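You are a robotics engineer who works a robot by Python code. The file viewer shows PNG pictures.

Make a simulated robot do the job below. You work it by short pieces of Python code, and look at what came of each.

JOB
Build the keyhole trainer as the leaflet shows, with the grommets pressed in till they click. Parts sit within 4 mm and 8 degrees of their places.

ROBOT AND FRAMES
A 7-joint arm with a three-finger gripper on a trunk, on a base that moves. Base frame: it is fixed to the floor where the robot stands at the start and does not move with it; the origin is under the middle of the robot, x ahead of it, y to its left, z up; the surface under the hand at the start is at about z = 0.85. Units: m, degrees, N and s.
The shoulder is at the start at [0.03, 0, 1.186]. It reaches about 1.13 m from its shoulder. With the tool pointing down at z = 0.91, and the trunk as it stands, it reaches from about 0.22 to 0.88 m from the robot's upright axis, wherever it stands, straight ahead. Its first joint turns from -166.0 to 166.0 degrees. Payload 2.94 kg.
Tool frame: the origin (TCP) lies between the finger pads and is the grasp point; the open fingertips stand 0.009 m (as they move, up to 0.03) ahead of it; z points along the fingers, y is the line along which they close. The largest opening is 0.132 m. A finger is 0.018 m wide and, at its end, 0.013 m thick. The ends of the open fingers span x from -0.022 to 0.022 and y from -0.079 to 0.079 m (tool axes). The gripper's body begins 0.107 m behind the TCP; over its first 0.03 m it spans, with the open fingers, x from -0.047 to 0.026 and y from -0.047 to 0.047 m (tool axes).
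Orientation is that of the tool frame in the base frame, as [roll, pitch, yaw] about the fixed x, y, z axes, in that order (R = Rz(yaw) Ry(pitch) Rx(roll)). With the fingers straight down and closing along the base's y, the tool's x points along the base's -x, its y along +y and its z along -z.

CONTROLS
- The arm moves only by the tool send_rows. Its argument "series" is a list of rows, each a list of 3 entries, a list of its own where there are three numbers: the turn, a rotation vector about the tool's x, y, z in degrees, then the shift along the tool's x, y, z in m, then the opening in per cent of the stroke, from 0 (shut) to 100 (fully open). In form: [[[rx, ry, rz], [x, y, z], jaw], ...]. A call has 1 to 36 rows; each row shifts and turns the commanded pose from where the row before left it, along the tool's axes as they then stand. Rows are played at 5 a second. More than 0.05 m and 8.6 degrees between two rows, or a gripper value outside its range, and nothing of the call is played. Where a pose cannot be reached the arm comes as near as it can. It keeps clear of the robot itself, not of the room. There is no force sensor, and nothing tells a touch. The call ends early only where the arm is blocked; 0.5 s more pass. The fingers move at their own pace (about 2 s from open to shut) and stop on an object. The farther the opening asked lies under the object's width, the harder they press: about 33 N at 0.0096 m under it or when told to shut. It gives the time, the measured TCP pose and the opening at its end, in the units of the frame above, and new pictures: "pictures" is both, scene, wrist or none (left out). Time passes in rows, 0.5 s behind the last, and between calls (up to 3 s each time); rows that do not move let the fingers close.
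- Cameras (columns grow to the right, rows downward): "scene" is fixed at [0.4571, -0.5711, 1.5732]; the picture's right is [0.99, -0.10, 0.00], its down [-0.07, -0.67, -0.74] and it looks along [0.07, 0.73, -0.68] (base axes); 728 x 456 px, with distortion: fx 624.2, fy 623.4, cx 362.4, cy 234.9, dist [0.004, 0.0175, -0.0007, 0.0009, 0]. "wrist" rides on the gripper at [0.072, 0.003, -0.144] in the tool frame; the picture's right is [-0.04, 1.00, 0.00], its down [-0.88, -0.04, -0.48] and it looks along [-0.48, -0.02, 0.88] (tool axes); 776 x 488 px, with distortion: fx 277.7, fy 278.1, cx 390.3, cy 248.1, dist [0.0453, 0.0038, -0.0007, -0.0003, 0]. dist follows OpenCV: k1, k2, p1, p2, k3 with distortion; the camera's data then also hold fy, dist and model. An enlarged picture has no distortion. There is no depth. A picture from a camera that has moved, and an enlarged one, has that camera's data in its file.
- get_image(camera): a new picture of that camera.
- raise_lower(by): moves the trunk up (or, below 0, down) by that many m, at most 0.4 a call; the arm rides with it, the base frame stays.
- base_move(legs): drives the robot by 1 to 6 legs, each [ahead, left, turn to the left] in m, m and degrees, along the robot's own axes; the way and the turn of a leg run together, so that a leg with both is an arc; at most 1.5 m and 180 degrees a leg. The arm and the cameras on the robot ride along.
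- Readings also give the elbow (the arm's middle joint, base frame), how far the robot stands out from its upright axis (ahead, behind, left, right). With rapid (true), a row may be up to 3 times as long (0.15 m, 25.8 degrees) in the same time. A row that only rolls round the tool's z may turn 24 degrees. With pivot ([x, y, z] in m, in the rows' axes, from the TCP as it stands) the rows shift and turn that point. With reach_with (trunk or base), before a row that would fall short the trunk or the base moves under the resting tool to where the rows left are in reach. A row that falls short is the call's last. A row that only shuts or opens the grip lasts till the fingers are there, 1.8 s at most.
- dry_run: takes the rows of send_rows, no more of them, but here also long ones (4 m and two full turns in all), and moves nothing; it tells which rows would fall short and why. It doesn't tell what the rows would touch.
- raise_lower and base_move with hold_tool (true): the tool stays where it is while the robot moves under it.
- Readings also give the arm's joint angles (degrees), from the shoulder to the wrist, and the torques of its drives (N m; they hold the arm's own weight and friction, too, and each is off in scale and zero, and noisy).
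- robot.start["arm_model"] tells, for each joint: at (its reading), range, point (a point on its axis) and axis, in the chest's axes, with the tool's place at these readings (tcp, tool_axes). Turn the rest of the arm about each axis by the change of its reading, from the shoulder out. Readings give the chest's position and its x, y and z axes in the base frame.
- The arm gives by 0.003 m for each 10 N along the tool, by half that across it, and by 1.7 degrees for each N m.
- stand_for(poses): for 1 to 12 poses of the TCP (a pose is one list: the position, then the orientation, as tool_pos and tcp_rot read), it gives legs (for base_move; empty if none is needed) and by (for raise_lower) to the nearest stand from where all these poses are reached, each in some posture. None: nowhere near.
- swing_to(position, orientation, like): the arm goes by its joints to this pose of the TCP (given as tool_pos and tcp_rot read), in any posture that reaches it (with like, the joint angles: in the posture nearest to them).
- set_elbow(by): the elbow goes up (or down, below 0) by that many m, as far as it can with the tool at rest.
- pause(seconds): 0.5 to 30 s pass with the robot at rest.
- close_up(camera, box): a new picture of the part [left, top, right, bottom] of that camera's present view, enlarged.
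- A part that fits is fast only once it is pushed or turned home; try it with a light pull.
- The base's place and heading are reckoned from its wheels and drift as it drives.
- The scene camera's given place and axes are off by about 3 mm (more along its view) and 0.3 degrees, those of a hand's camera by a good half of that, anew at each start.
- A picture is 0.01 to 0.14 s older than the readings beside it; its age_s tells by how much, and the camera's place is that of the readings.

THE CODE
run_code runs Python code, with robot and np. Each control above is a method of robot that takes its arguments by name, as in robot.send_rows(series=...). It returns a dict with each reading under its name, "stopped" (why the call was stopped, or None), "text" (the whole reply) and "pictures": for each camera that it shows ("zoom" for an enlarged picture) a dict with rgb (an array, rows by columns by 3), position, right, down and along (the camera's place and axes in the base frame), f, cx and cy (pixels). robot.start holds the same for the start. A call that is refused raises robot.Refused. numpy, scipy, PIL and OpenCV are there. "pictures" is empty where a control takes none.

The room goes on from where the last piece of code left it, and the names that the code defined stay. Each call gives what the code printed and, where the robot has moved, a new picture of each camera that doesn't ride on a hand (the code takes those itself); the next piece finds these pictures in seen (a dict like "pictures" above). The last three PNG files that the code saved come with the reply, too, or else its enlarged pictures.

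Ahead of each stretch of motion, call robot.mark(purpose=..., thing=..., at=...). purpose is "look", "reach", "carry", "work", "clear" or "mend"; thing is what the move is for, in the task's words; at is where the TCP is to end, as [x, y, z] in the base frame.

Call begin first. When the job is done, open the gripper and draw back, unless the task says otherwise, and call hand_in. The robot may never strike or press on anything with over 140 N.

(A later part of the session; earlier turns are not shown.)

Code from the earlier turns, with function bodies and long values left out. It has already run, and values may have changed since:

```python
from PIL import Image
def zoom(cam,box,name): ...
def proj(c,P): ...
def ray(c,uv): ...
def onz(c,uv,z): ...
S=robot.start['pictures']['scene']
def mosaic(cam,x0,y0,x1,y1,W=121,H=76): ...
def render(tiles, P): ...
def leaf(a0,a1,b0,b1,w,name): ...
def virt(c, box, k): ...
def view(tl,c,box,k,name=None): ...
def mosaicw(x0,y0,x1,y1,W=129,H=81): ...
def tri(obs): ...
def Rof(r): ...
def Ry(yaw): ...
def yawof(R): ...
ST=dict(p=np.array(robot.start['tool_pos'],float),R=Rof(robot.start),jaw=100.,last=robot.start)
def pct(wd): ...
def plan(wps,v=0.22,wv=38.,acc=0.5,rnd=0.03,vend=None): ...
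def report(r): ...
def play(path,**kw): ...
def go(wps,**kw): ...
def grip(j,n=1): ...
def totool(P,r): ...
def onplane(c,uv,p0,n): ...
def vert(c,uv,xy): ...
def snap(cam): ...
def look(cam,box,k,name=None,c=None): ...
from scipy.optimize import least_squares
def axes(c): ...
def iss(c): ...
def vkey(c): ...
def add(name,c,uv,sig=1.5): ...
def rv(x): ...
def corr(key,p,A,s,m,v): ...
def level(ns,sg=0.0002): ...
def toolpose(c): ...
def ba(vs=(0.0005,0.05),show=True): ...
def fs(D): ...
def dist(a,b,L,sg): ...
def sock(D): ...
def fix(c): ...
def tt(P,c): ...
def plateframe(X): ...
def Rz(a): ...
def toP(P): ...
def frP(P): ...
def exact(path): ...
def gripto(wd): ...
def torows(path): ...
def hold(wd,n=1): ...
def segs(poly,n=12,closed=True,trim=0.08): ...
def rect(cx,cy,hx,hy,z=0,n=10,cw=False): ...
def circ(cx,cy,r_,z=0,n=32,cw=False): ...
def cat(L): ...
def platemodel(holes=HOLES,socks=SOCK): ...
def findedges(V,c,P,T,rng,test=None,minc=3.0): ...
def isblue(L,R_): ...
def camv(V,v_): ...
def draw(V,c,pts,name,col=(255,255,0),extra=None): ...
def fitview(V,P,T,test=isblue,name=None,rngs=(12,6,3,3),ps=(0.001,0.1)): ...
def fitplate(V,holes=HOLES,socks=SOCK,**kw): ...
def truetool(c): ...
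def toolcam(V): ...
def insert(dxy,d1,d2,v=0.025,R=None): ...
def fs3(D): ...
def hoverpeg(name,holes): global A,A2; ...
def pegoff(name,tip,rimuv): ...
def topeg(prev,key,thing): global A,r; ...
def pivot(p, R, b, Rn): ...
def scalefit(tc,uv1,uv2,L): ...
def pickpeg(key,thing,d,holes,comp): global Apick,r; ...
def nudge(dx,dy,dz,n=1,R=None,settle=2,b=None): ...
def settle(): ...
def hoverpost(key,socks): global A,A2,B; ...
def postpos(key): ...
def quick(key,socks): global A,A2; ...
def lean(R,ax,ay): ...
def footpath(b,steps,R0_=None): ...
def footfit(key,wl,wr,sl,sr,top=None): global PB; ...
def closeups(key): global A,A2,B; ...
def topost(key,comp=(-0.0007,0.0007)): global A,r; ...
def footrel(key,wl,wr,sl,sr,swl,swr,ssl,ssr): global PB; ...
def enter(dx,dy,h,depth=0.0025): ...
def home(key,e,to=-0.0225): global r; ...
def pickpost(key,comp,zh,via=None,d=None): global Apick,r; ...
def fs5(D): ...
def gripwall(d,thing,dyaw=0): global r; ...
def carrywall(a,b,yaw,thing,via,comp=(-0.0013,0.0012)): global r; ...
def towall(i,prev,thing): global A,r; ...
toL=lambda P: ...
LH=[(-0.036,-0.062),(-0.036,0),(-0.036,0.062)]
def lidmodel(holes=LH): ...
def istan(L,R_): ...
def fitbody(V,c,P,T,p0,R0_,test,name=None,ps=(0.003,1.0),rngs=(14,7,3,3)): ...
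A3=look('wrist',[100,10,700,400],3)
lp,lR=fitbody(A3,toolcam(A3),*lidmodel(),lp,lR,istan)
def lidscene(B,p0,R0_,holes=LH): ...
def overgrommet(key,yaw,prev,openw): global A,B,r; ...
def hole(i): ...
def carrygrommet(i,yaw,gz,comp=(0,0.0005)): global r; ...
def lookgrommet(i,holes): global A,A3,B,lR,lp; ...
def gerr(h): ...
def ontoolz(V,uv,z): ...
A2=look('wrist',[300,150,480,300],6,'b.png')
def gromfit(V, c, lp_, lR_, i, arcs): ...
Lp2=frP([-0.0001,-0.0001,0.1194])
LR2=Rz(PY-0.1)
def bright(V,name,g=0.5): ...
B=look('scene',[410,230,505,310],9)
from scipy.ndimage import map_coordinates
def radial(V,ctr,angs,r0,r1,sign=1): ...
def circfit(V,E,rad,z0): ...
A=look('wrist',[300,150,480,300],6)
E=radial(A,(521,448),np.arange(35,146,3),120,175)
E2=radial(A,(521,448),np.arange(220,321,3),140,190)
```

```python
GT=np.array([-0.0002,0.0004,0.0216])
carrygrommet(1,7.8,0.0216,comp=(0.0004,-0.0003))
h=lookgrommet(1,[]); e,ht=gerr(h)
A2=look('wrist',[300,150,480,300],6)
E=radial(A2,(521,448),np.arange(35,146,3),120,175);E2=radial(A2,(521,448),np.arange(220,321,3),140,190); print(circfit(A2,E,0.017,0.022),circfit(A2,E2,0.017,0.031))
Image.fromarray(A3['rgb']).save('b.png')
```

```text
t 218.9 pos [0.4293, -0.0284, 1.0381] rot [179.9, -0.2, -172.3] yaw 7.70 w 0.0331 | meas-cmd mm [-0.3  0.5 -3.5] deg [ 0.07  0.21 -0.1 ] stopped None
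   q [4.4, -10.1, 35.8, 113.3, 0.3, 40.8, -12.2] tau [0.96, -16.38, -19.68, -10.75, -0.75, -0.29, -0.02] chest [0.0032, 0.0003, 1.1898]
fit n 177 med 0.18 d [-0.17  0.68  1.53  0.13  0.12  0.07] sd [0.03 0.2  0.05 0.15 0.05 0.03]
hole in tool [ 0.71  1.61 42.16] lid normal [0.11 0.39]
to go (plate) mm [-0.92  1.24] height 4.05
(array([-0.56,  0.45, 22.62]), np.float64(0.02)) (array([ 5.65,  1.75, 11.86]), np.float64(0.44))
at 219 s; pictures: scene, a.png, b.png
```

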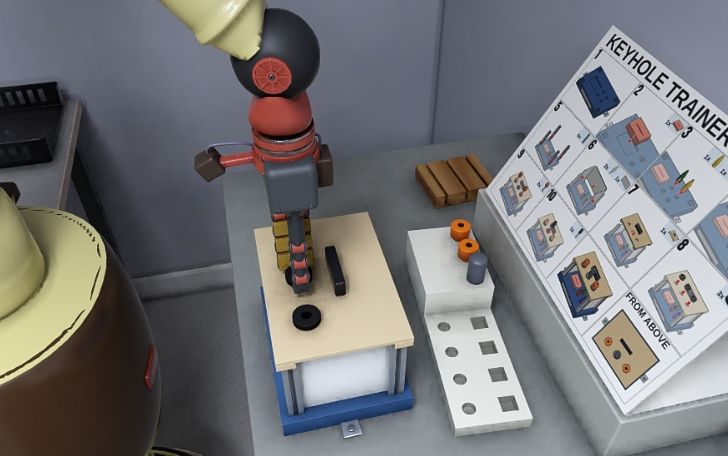

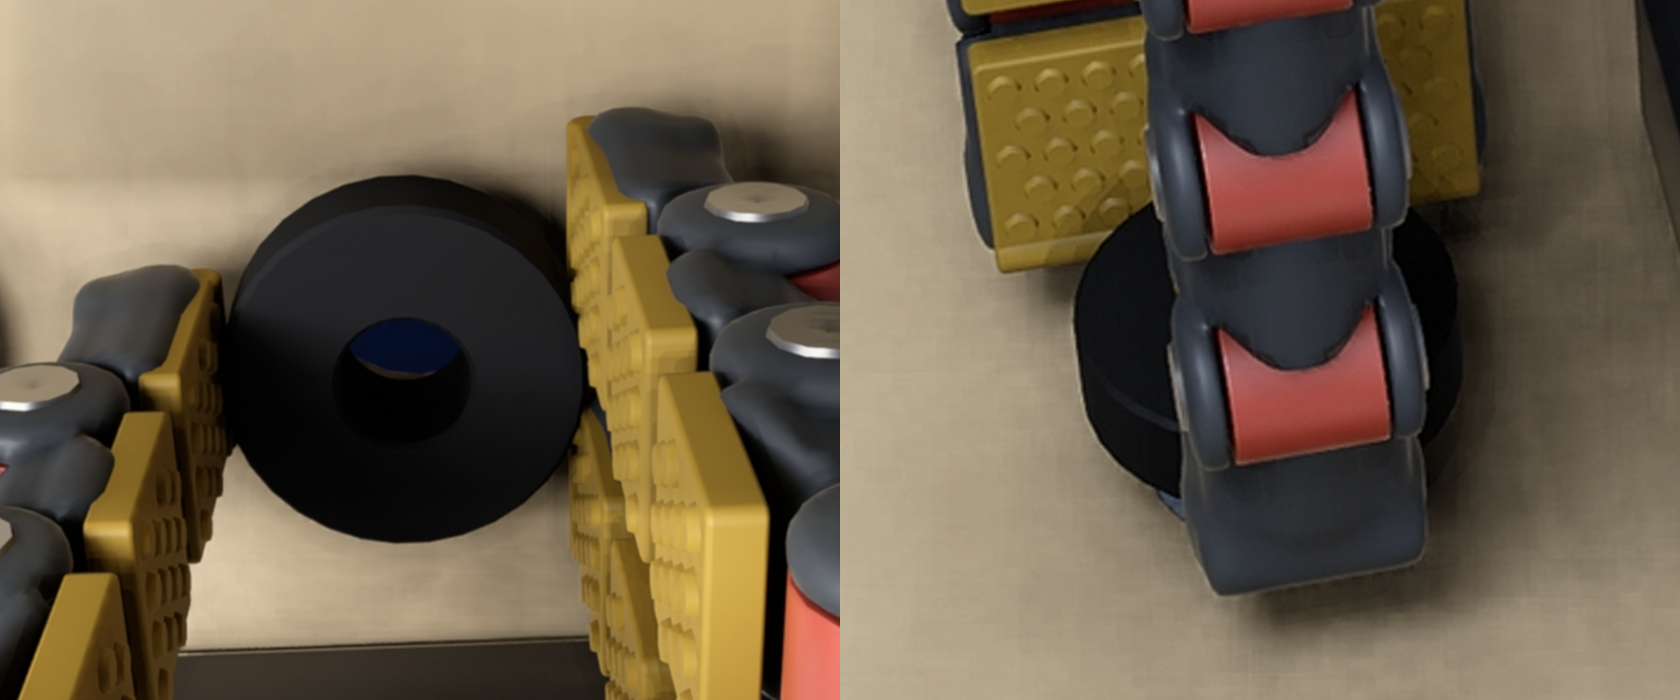

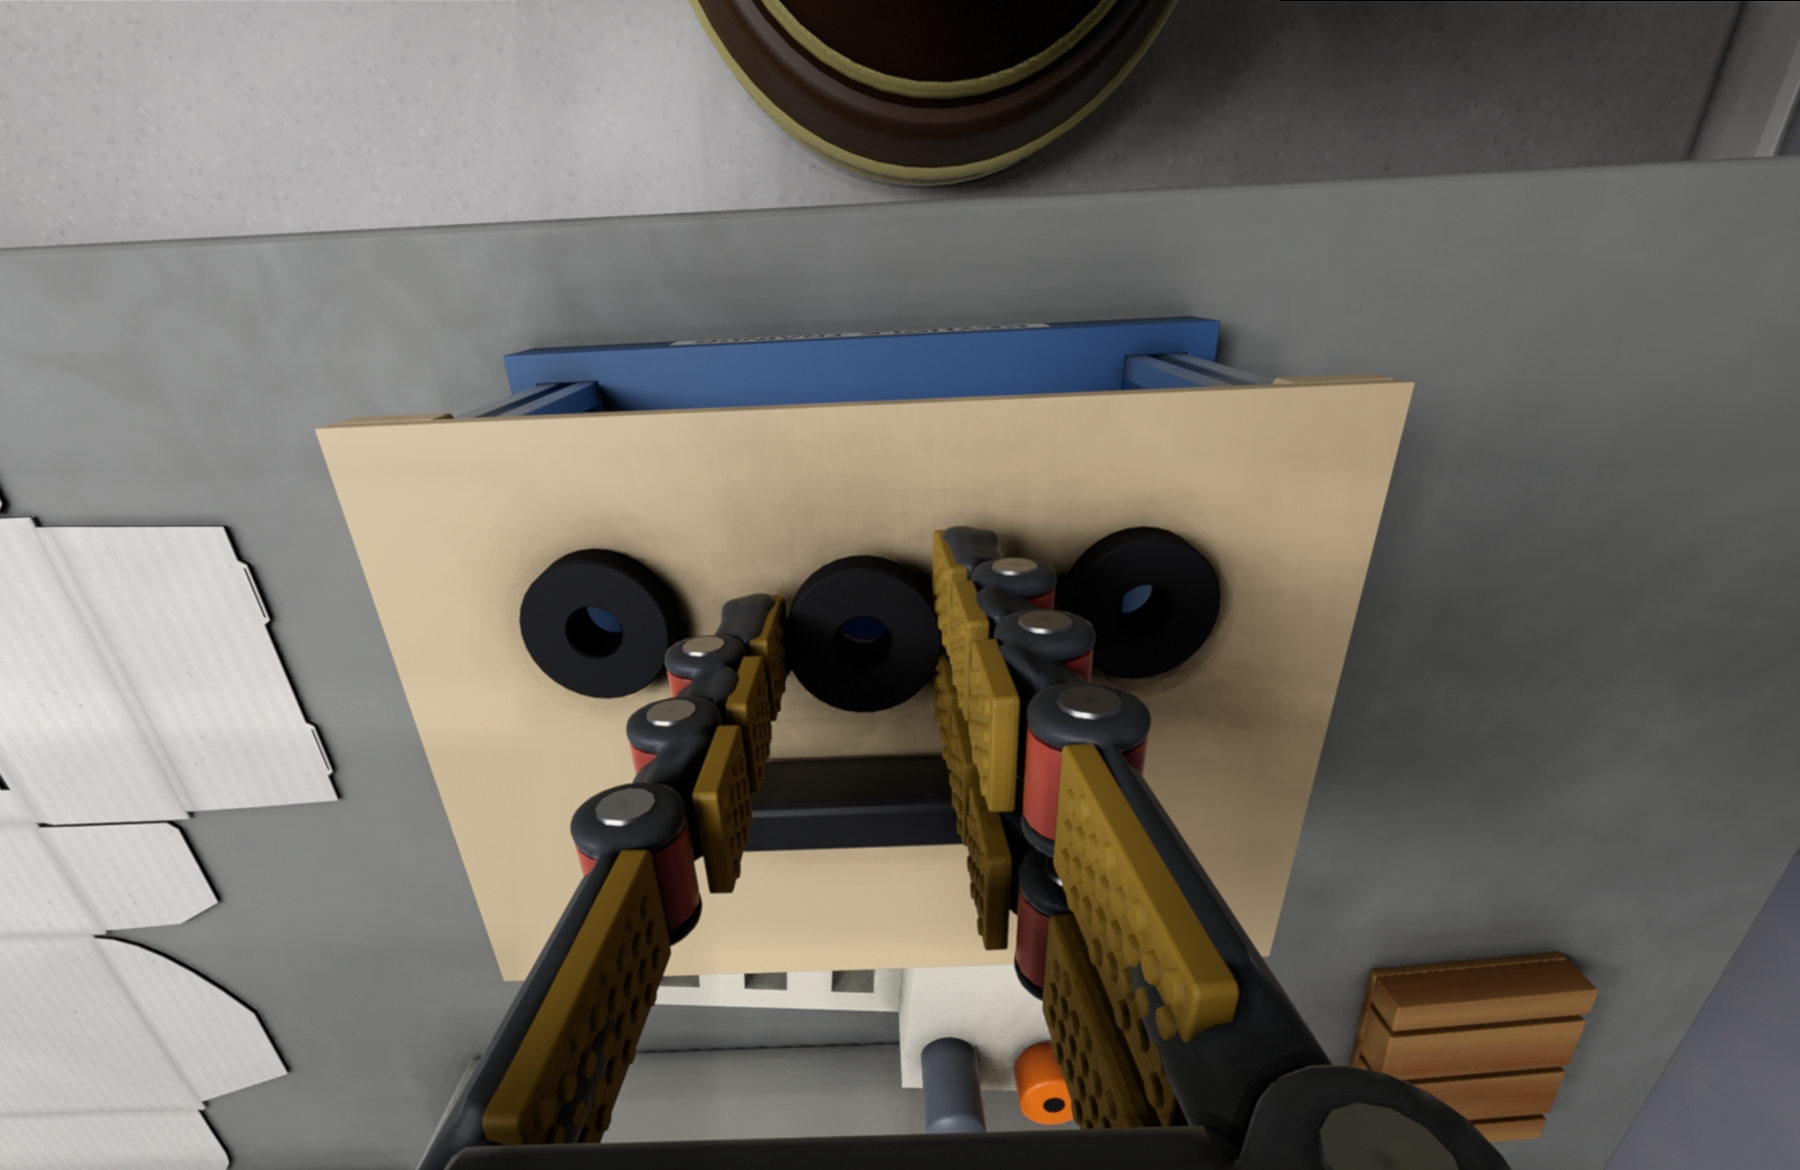

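```python
def neighbours(h):
    V=look('wrist',[250,160,530,270],6); tc=toolcam(V); out=[]
    for i,angs in ((0,np.arange(75,215,4)),(2,np.arange(-35,75,4))):
        g=lp+lR@np.array([*LH[i],0.0095]); c=proj(tc,g)[0]
        E=radial(V,c,angs,110,185)
        P=onplane(tc,E,g,lR[:,2])
        so=least_squares(lambda x:np.hypot(P[:,0]-x[0],P[:,1]-x[1])-0.017,g[:2],x_scale=1e-3,loss='soft_l1',f_scale=1e-4)
        print(i,'model',np.round(g*1000,2),'fit',np.round(so.x*1000,2),np.std(so.fun).round(5)); out.append(so.x-g[:2])
    return np.mean(out,0)
print(neighbours(h)*1000)
```

```text
0 model [  0.88 -60.32  32.23] fit [  0.6  -60.47] 3e-05
2 model [ 0.57 63.68 33.08] fit [ 0.18 63.84] 0.00025
[-0.3344  0.0065]
at 219 s; pictures: 1938_zoom.png, 1939_zoom.png, 1940_zoom.png
```

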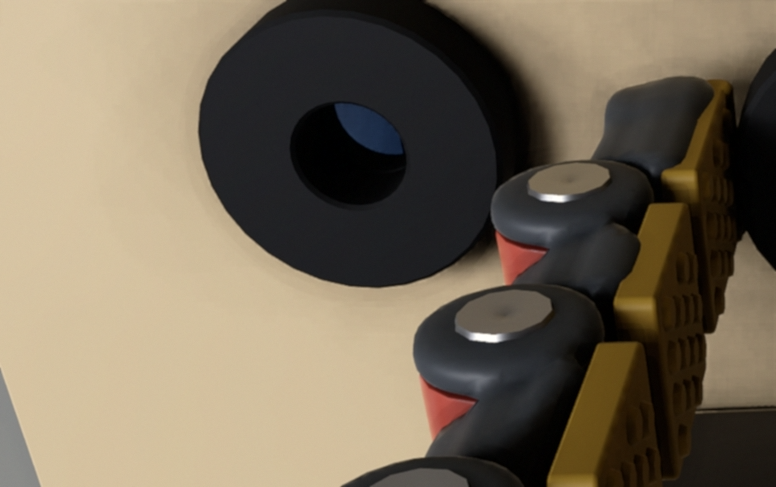

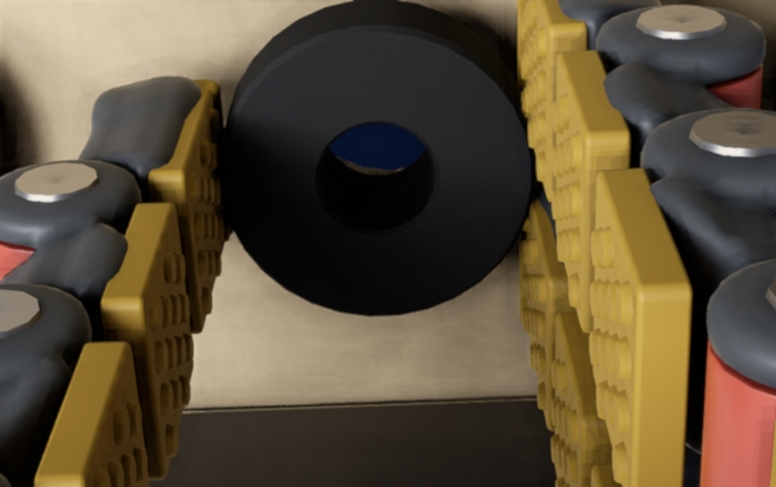

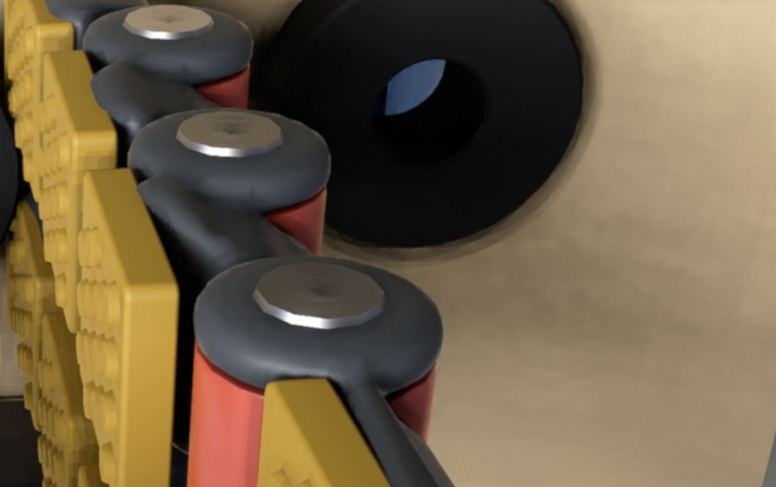

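```python
GT=np.array([0.0000,0.0007,0.0216])
r=nudge(-0.0008,0.0006,-0.0027,n=2,settle=0)
h=lookgrommet(1,[]); e,ht=gerr(h)
```

```text
t 219.8 pos [0.4287, -0.0287, 1.0373] rot [179.9, -0.2, -172.3] yaw 7.70 w 0.0331 | meas-cmd mm [-0.  -0.3 -1.6] deg [ 0.07  0.21 -0.1 ] stopped None
   q [4.3, -10.0, 36.0, 113.4, 0.3, 40.5, -12.2] tau [1.05, -15.74, -19.28, -10.88, -0.58, -0.02, -0.06] chest [0.0028, 0.0005, 1.1898]
fit n 177 med 0.2 d [ 0.42 -0.49  1.    0.22  0.05  0.23] sd [0.03 0.19 0.05 0.15 0.05 0.03]
hole in tool [-0.18  0.82 39.97] lid normal [0.08 0.32]
to go (plate) mm [0.17 0.14] height 1.87
at 220 s; pictures: scene, a.png
```

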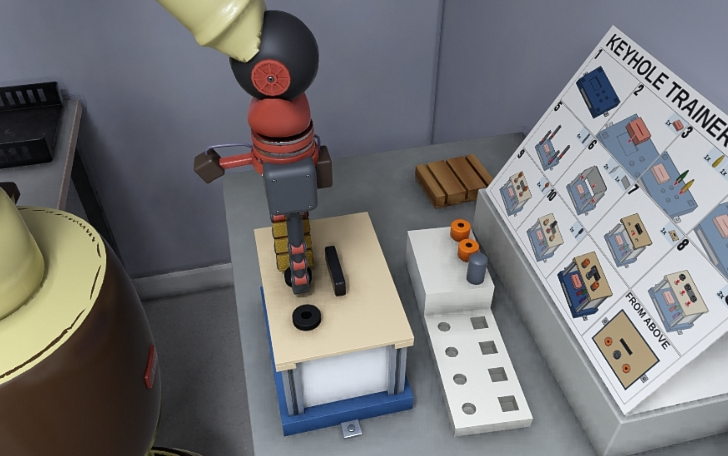

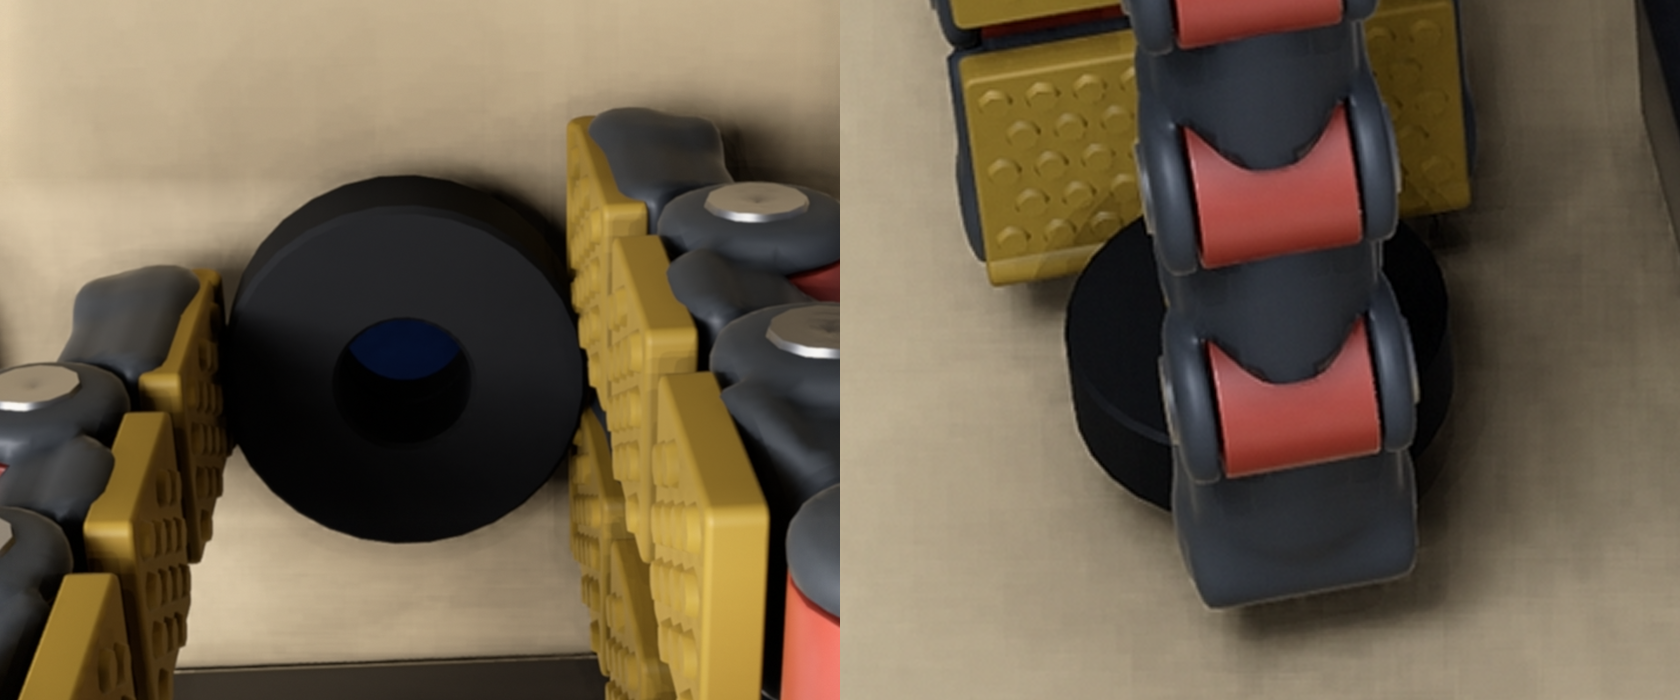

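```python
r=enter(0.0,0.0,ht,0.0042)
h=lookgrommet(1,[]); e,ht=gerr(h)
```

```text
t 220.6 pos [0.4283, -0.0283, 1.0297] rot [179.9, -0.2, -172.3] yaw 7.70 w 0.0331 | meas-cmd mm [-0.4  0.1 -3.1] deg [ 0.07  0.21 -0.1 ] stopped None
   q [4.3, -9.6, 36.5, 113.5, 0.3, 39.6, -12.1] tau [0.69, -16.56, -19.18, -11.28, -0.52, -0.26, -0.01] chest [0.0034, 0.0004, 1.1898]
fit n 177 med 0.23 d [-0.17  0.69  1.32  0.22  0.06  0.28] sd [0.03 0.21 0.05 0.16 0.05 0.03]
hole in tool [ 0.24  0.5  33.34] lid normal [0.11 0.36]
to go (plate) mm [-0.23 -0.23] height -4.76
at 221 s; pictures: scene, a.png
```

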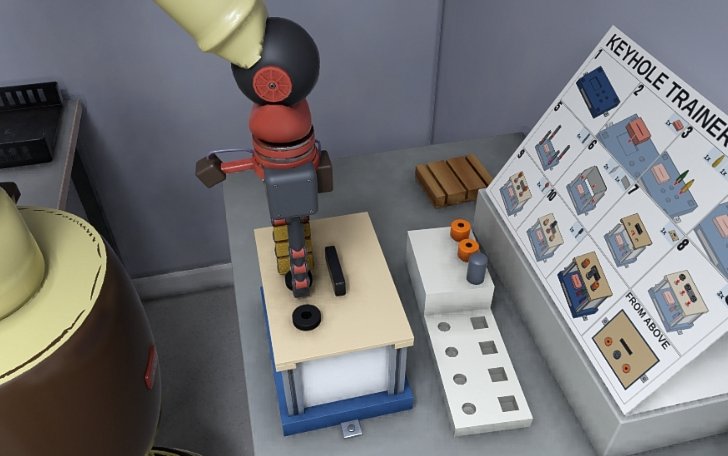

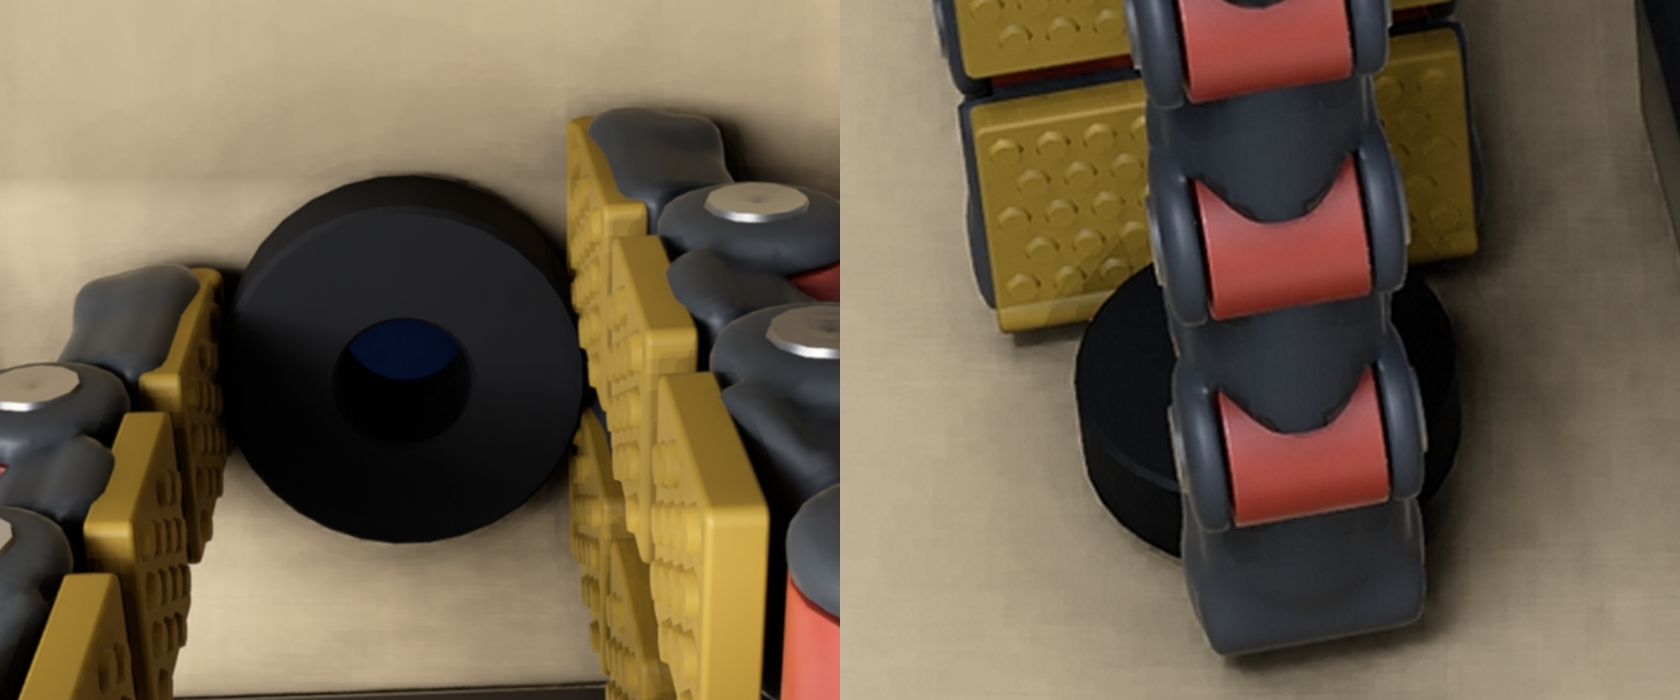

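```python
robot.mark(purpose='work',thing='grommet',at=(ST['p']-[0,0,0.0095]).tolist())
ST['jaw']=pct(0.023)
r=nudge(-0.0009,-0.0001,-0.0095,n=4,settle=0)
h=lookgrommet(1,[]); e,ht=gerr(h)
A2=look('wrist',[300,150,480,300],6)
E=radial(A2,(521,448),np.arange(35,146,3),120,175); print(circfit(A2,E,0.017,0.022))
B0=look('scene',[245,190,425,430],5,'b.png'); p_,R_=lidscene(B0,Lp2,LR2,[])
```

```text
t 221.5 pos [0.4285, -0.0284, 1.0268] rot [179.9, 0.0, -172.3] yaw 7.70 w 0.0331 | meas-cmd mm [0.7 0.3 3.5] deg [ 0.1   0.01 -0.1 ] stopped None
   q [4.3, -9.3, 36.7, 113.3, 0.3, 39.2, -12.2] tau [0.38, -8.77, -12.1, -6.66, -0.74, -0.6, 0.12] chest [0.0017, 0.001, 1.1895]
fit n 177 med 0.17 d [-0.16 -0.18 -0.34  0.17  0.05  0.06] sd [0.03 0.19 0.04 0.14 0.04 0.03]
hole in tool [-0.02  0.49 31.62] lid normal [-0.13  0.29]
to go (plate) mm [ 0.   -0.24] height -6.48
(array([-0.05,  0.53, 21.66]), np.float64(0.03))
fit n 131 med 0.02 d [ 0.03 -0.76  0.55 -0.06 -0.06 -0.14] sd [0.2  1.46 0.85 0.48 0.36 0.12]
lid [ -0.2  -0.9 119.9] [-0.07 -0.05 -0.24]
at 222 s; pictures: scene, a.png, b.png
```

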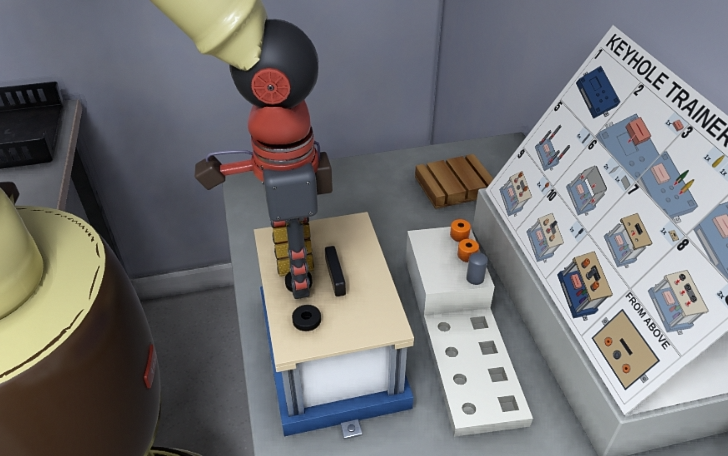

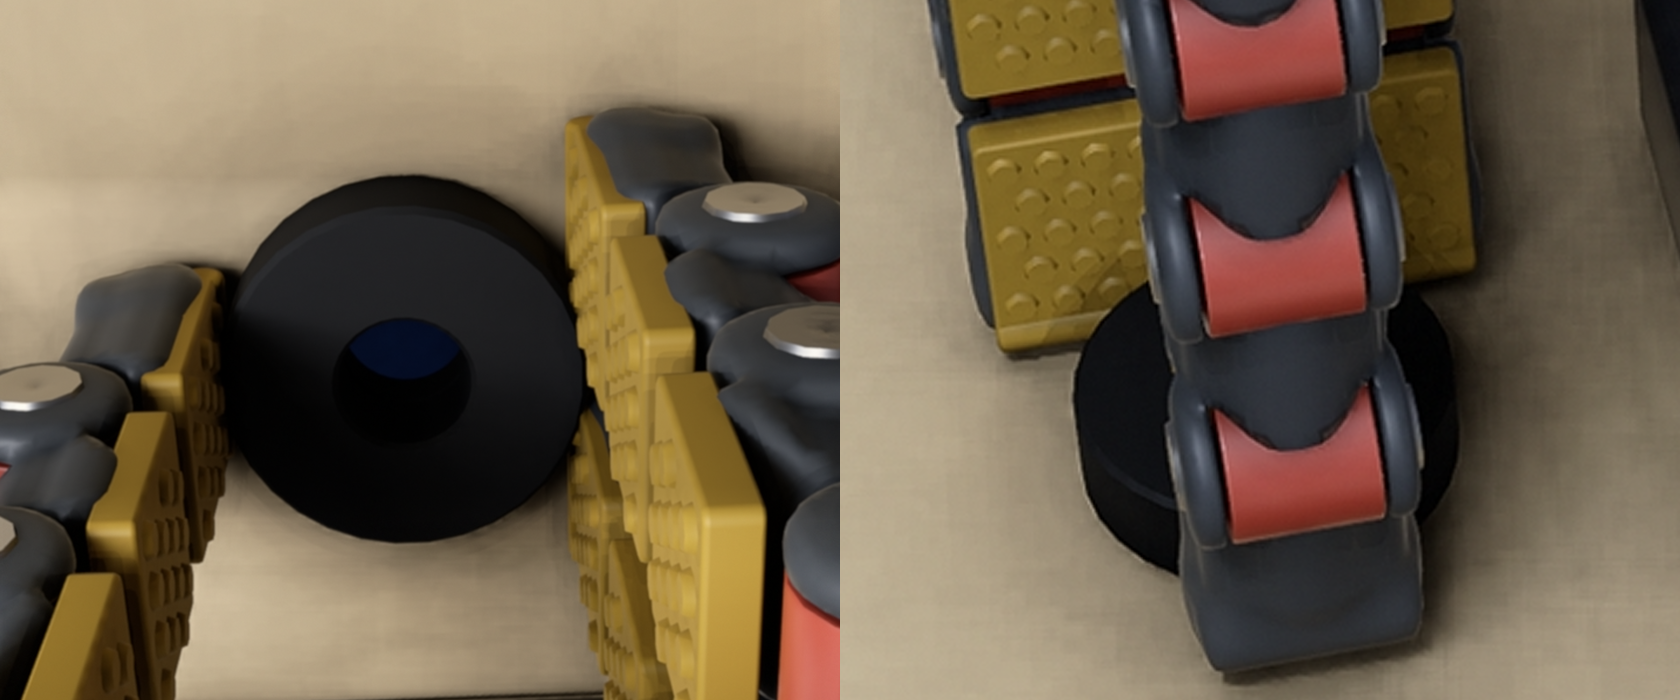

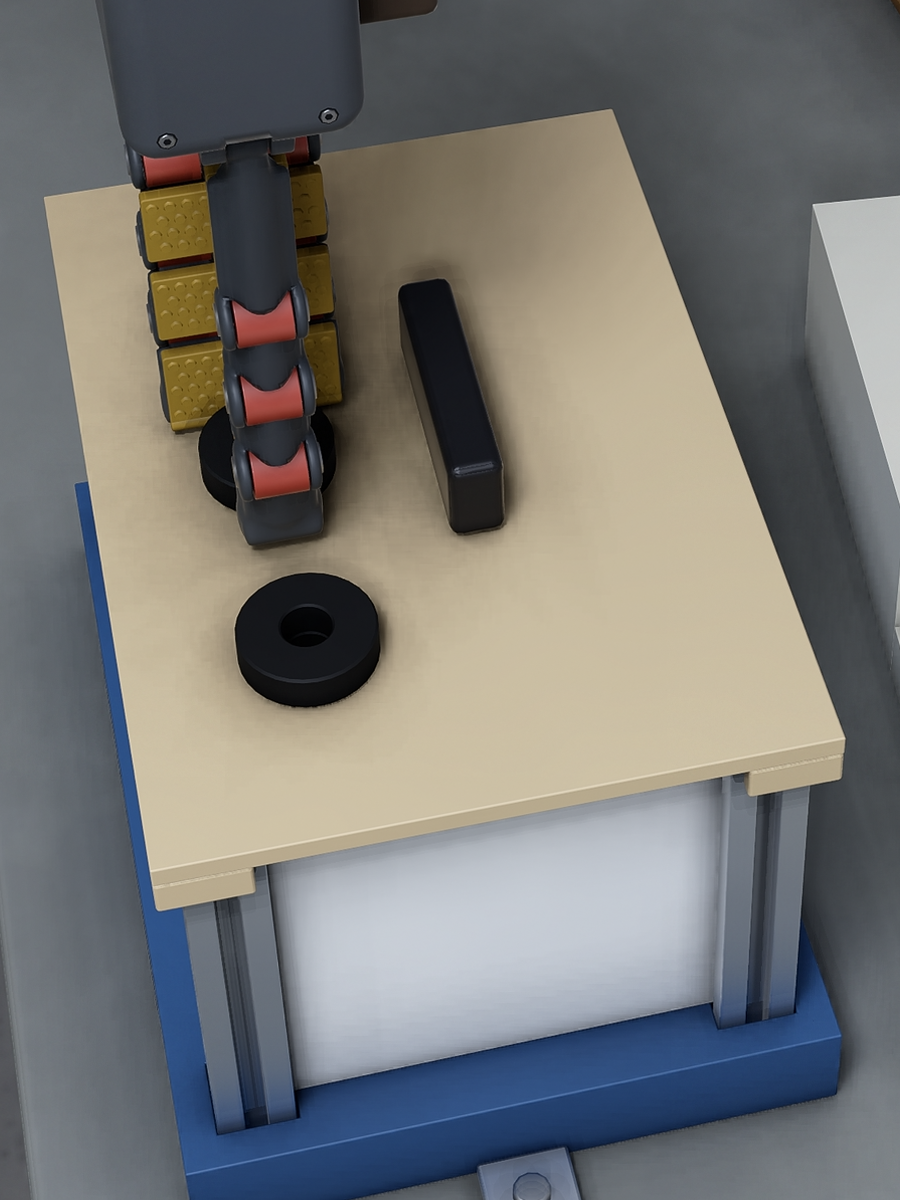

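```python
robot.mark(purpose='work',thing='grommet',at=(ST['p']+[0,0,0.01]).tolist())
r=nudge(0.0012,0.0005,0.0100,n=4,settle=0)
h=lookgrommet(1,[]); e,ht=gerr(h)
B1=look('scene',[245,190,425,430],5,'b.png'); p_,R_=lidscene(B1,Lp2,LR2,[])
```

```text
t 222.8 pos [0.4288, -0.0273, 1.0284] rot [179.8, -0.2, -172.2] yaw 7.80 w 0.0331 | meas-cmd mm [-0.2  0.7 -4.9] deg [ 0.17  0.23 -0.  ] stopped None
   q [4.1, -9.5, 36.5, 113.4, 0.1, 39.6, -11.9] tau [1.09, -17.21, -21.53, -12.19, -0.73, -0.22, -0.02] chest [0.0038, 0.001, 1.1894]
fit n 177 med 0.2 d [ 0.59  0.65 -0.51  0.24  0.43  0.23] sd [0.03 0.2  0.05 0.15 0.05 0.03]
hole in tool [ 0.    0.53 31.67] lid normal [-0.1   0.31]
to go (plate) mm [-0.01 -0.21] height -6.43
fit n 131 med 0.02 d [-0.13  0.07  0.98 -0.05  0.2  -0.17] sd [0.2  1.47 0.86 0.48 0.36 0.12]
lid [ -0.2  -0.  120.4] [-0.03  0.2  -0.27]
at 223 s; pictures: scene, a.png, b.png
```

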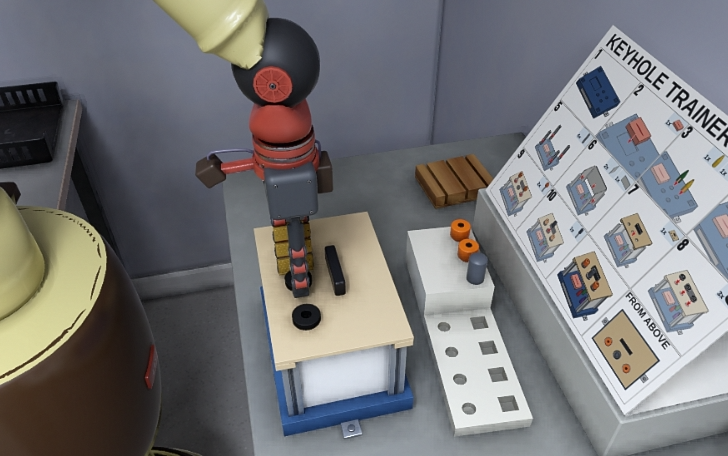

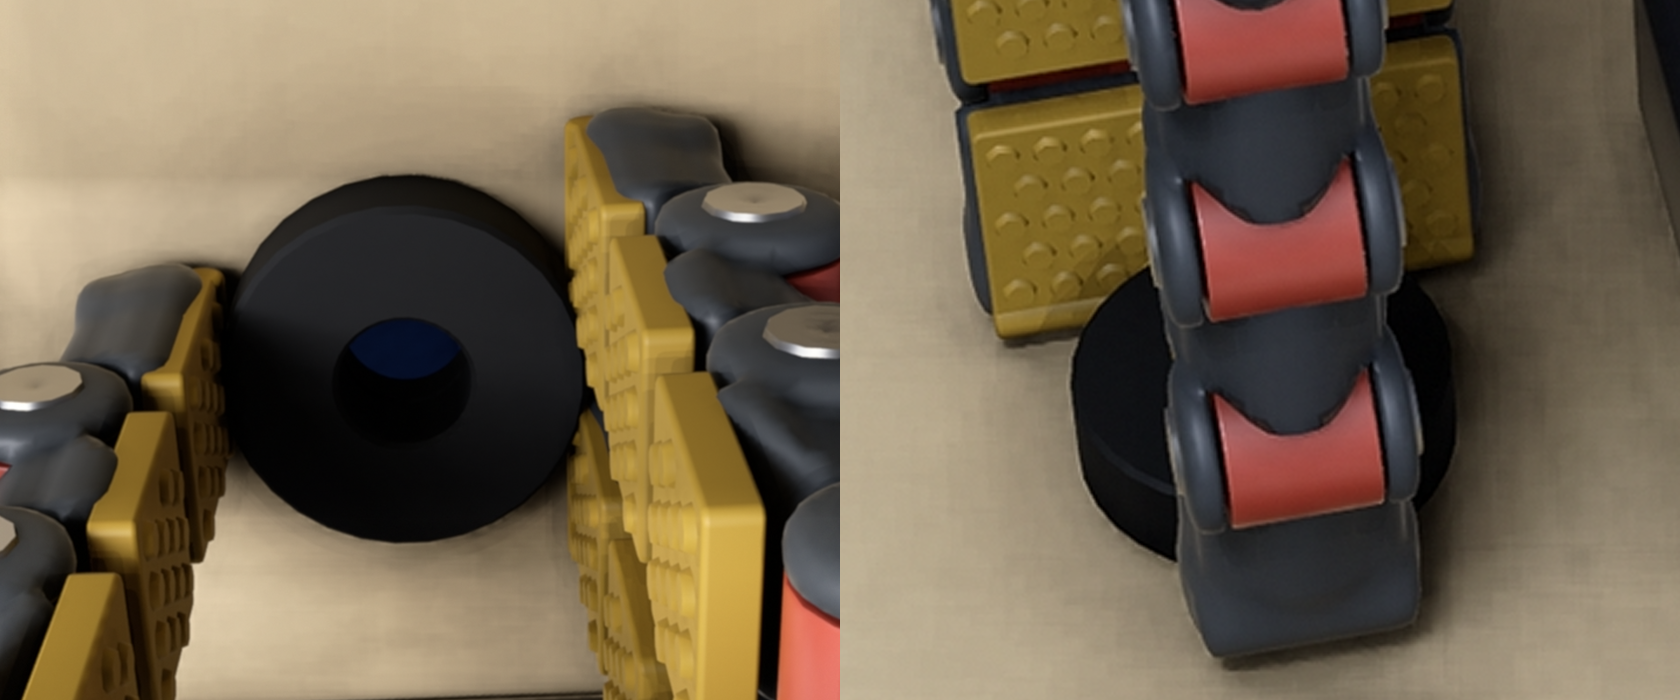

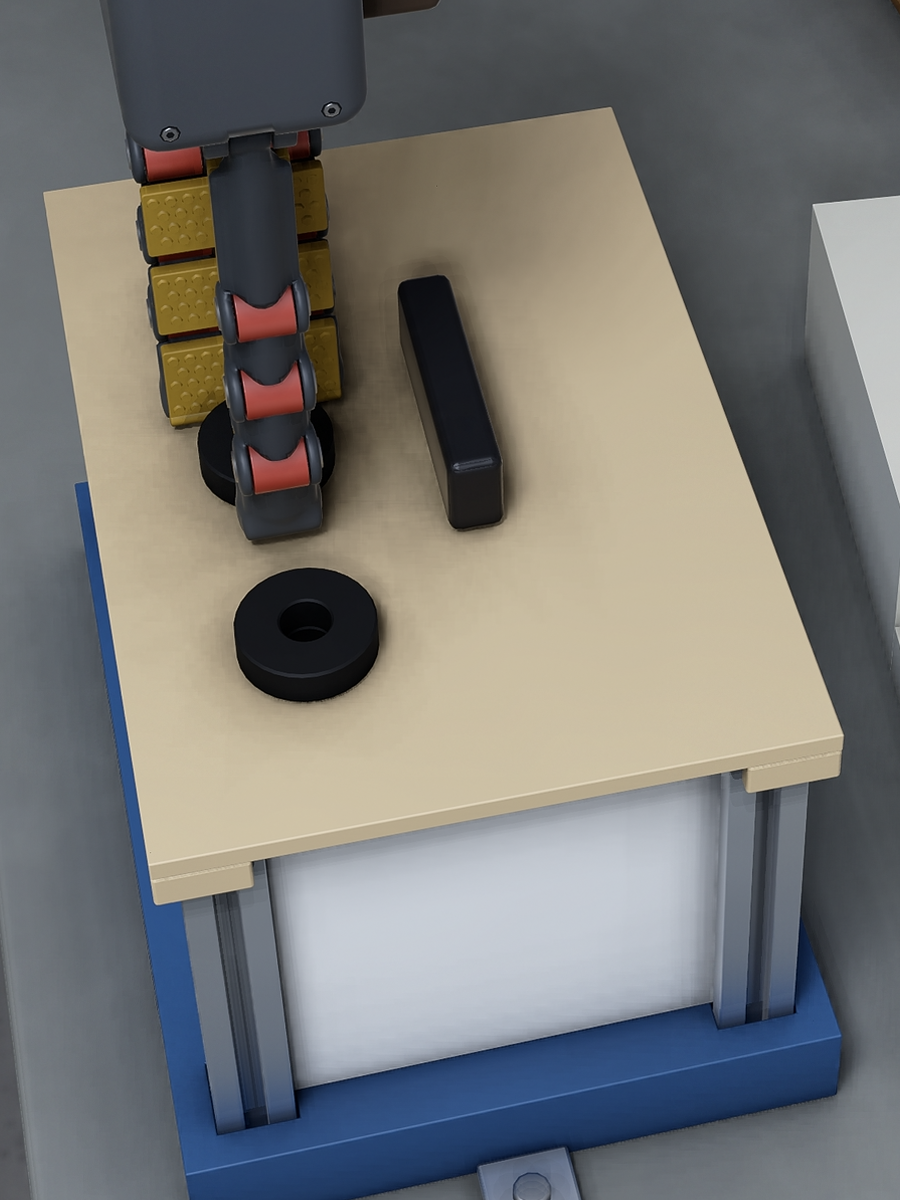

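```python
V=look('scene',[430,150,640,440],3,'a.png'); 
fs=fix(S)
print('box foot far',onz(fs,(472.7,228.3),0.8515))
L=look('scene',[495,160,545,215],12,'b.png')
L2=look('scene',[520,205,585,262],10,'c.png')
```

```text
box foot far [[0.7247 0.2093 0.8515]]
at 223 s; pictures: a.png, b.png, c.png
```

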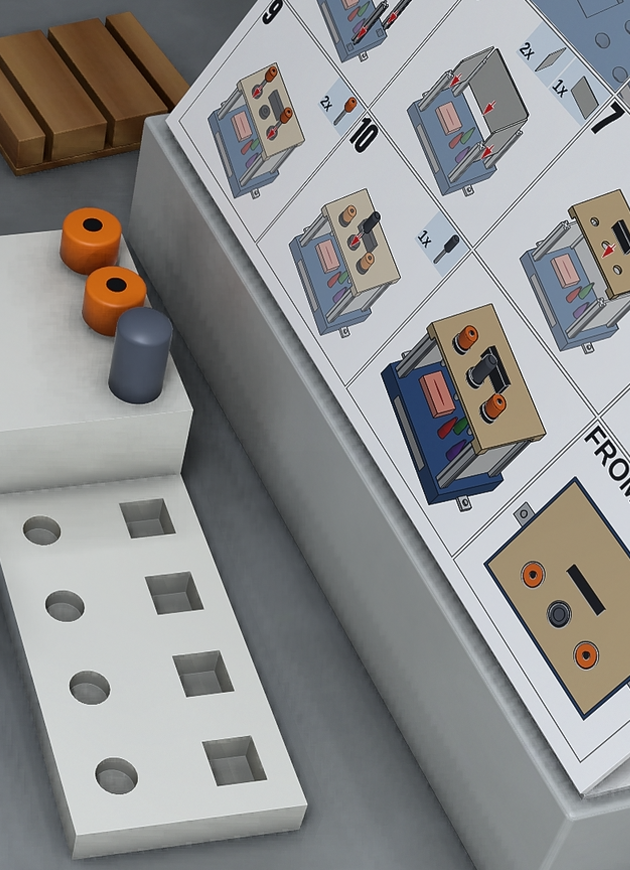

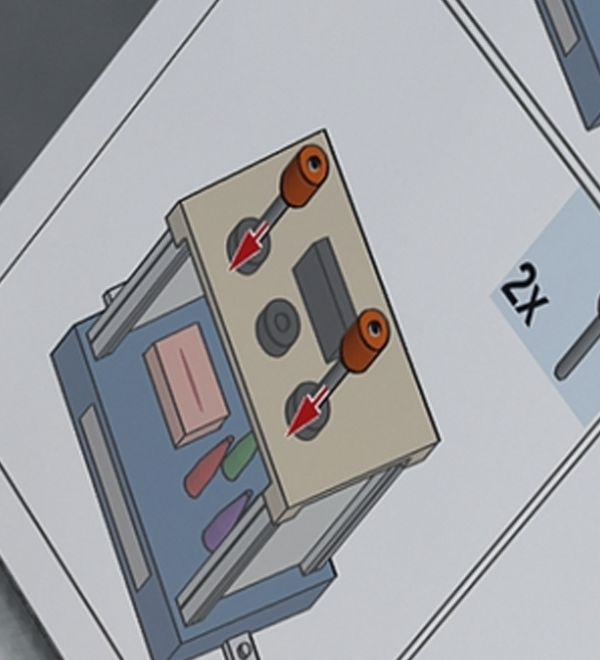

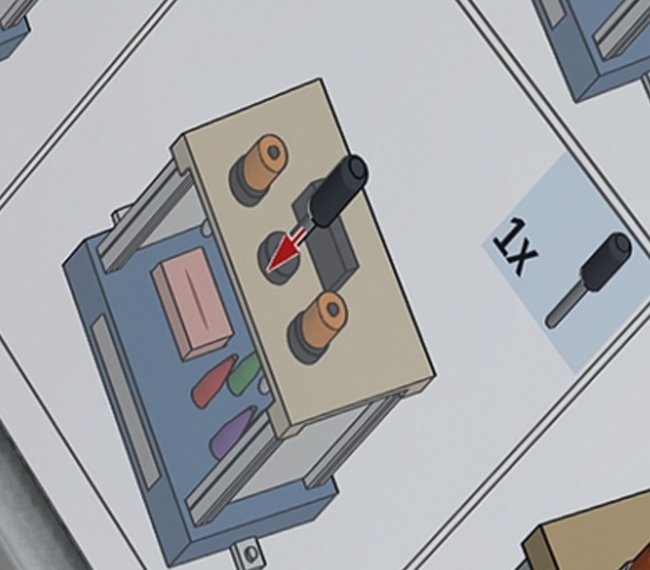

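```python
c=fix(V)
F=onz(c,[(130,232),(300,548),(472,866)],0.8515); print(F)
d=F[2]-F[0]; n=np.array([-d[1],d[0],0]); n/=np.linalg.norm(n)
print(onplane(c,[(147,118),(570,818)],F[0],n))
for z in (0.93,0.94,0.95): print(z,onz(c,[(166,122),(583,795)],z))
```

```text
[[ 0.7265  0.2117  0.8515]
 [ 0.7561 -0.0237  0.8515]
 [ 0.7781 -0.196   0.8515]]
[[ 0.7264  0.2125  0.9347]
 [ 0.782  -0.2276  0.9414]]
0.93 [[ 0.7379  0.2137  0.93  ]
 [ 0.7968 -0.2124  0.93  ]]
0.94 [[ 0.7336  0.2015  0.94  ]
 [ 0.7916 -0.218   0.94  ]]
0.95 [[ 0.7293  0.1892  0.95  ]
 [ 0.7863 -0.2236  0.95  ]]
at 223 s; pictures: none, as the robot has not moved
```

```python
def overpart(g,yaw,prev,thing,relw,openw,zh,zs=1.085,lift=0.025):
    global r,A,B
    p0=ST['p'].copy()
    robot.mark(purpose='clear',thing=prev,at=(p0+[0,0,0.04]).tolist())
    gripto(relw)
    tgt=np.array([g[0],g[1],zh])
    robot.mark(purpose='reach',thing=thing,at=tgt.tolist())
    r=go([(p0+[0,0,lift],None,None,0.1),(np.r_[p0[:2],zs],None,pct(openw)),((tgt[0],tgt[1],zs),Ry(yaw),None),(tgt+[0,0,0.02],None,None,0.16),(tgt,None,None,0.06)],rnd=0.025,wv=41)
    A=look('wrist',[300,150,480,300],6,'a.png')
r=nudge(0.0001,-0.0001,-0.0026,n=1,settle=0)
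overpart((0.6759-0.0003,0.1226+0.0003),95.,'grommet','port',0.041,0.040,0.983)
B=look('scene',[420,160,520,300],6,'b.png')
B1=look('scene',[245,190,425,430],5,'c.png'); p_,R_=lidscene(B1,Lp2,LR2,[])
```

```text
t 223.3 pos [0.4296, -0.0275, 1.0283] rot [179.9, -0.1, -172.5] yaw 7.50 w 0.0331 | meas-cmd mm [ 0.5  0.6 -2.4] deg [ 0.09  0.11 -0.3 ] stopped None
   q [4.2, -9.4, 36.6, 113.4, 0.2, 39.4, -12.0] tau [0.63, -15.27, -19.39, -10.97, -0.69, -0.16, 0.02] chest [0.0042, 0.0004, 1.1886]
t 224.3 pos [0.4297, -0.0277, 1.0278] rot [-180.0, -0.1, -172.5] yaw 7.50 w 0.0403 | meas-cmd mm [ 0.6  0.4 -2.9] deg [-0.01  0.1  -0.3 ] stopped None
   q [4.2, -9.4, 36.6, 113.4, 0.1, 39.4, -11.9] tau [0.92, -16.77, -19.53, -10.69, -0.65, -0.13, 0.03] chest [0.0045, 0.0004, 1.1885]
t 229.1 pos [0.6747, 0.1229, 0.9782] rot [179.8, -0.1, -85.1] yaw 94.90 w 0.0403 | meas-cmd mm [-0.9  0.  -4.8] deg [-0.12  0.19 -0.1 ] stopped None
   q [-10.8, 26.8, 27.8, 75.4, -0.2, 49.9, -84.0] tau [0.89, -32.55, -24.46, -12.26, -0.62, -0.21, -0.02] chest [0.0068, 0.0033, 1.1894]
fit n 150 med 0.02 d [-0.07 -0.37  0.56 -0.06 -0.04 -0.22] sd [0.2  1.46 0.82 0.48 0.31 0.12]
lid [ -0.2  -0.5 120. ] [-0.07 -0.03 -0.32]
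at 229 s; pictures: scene, a.png, b.png, c.png
```

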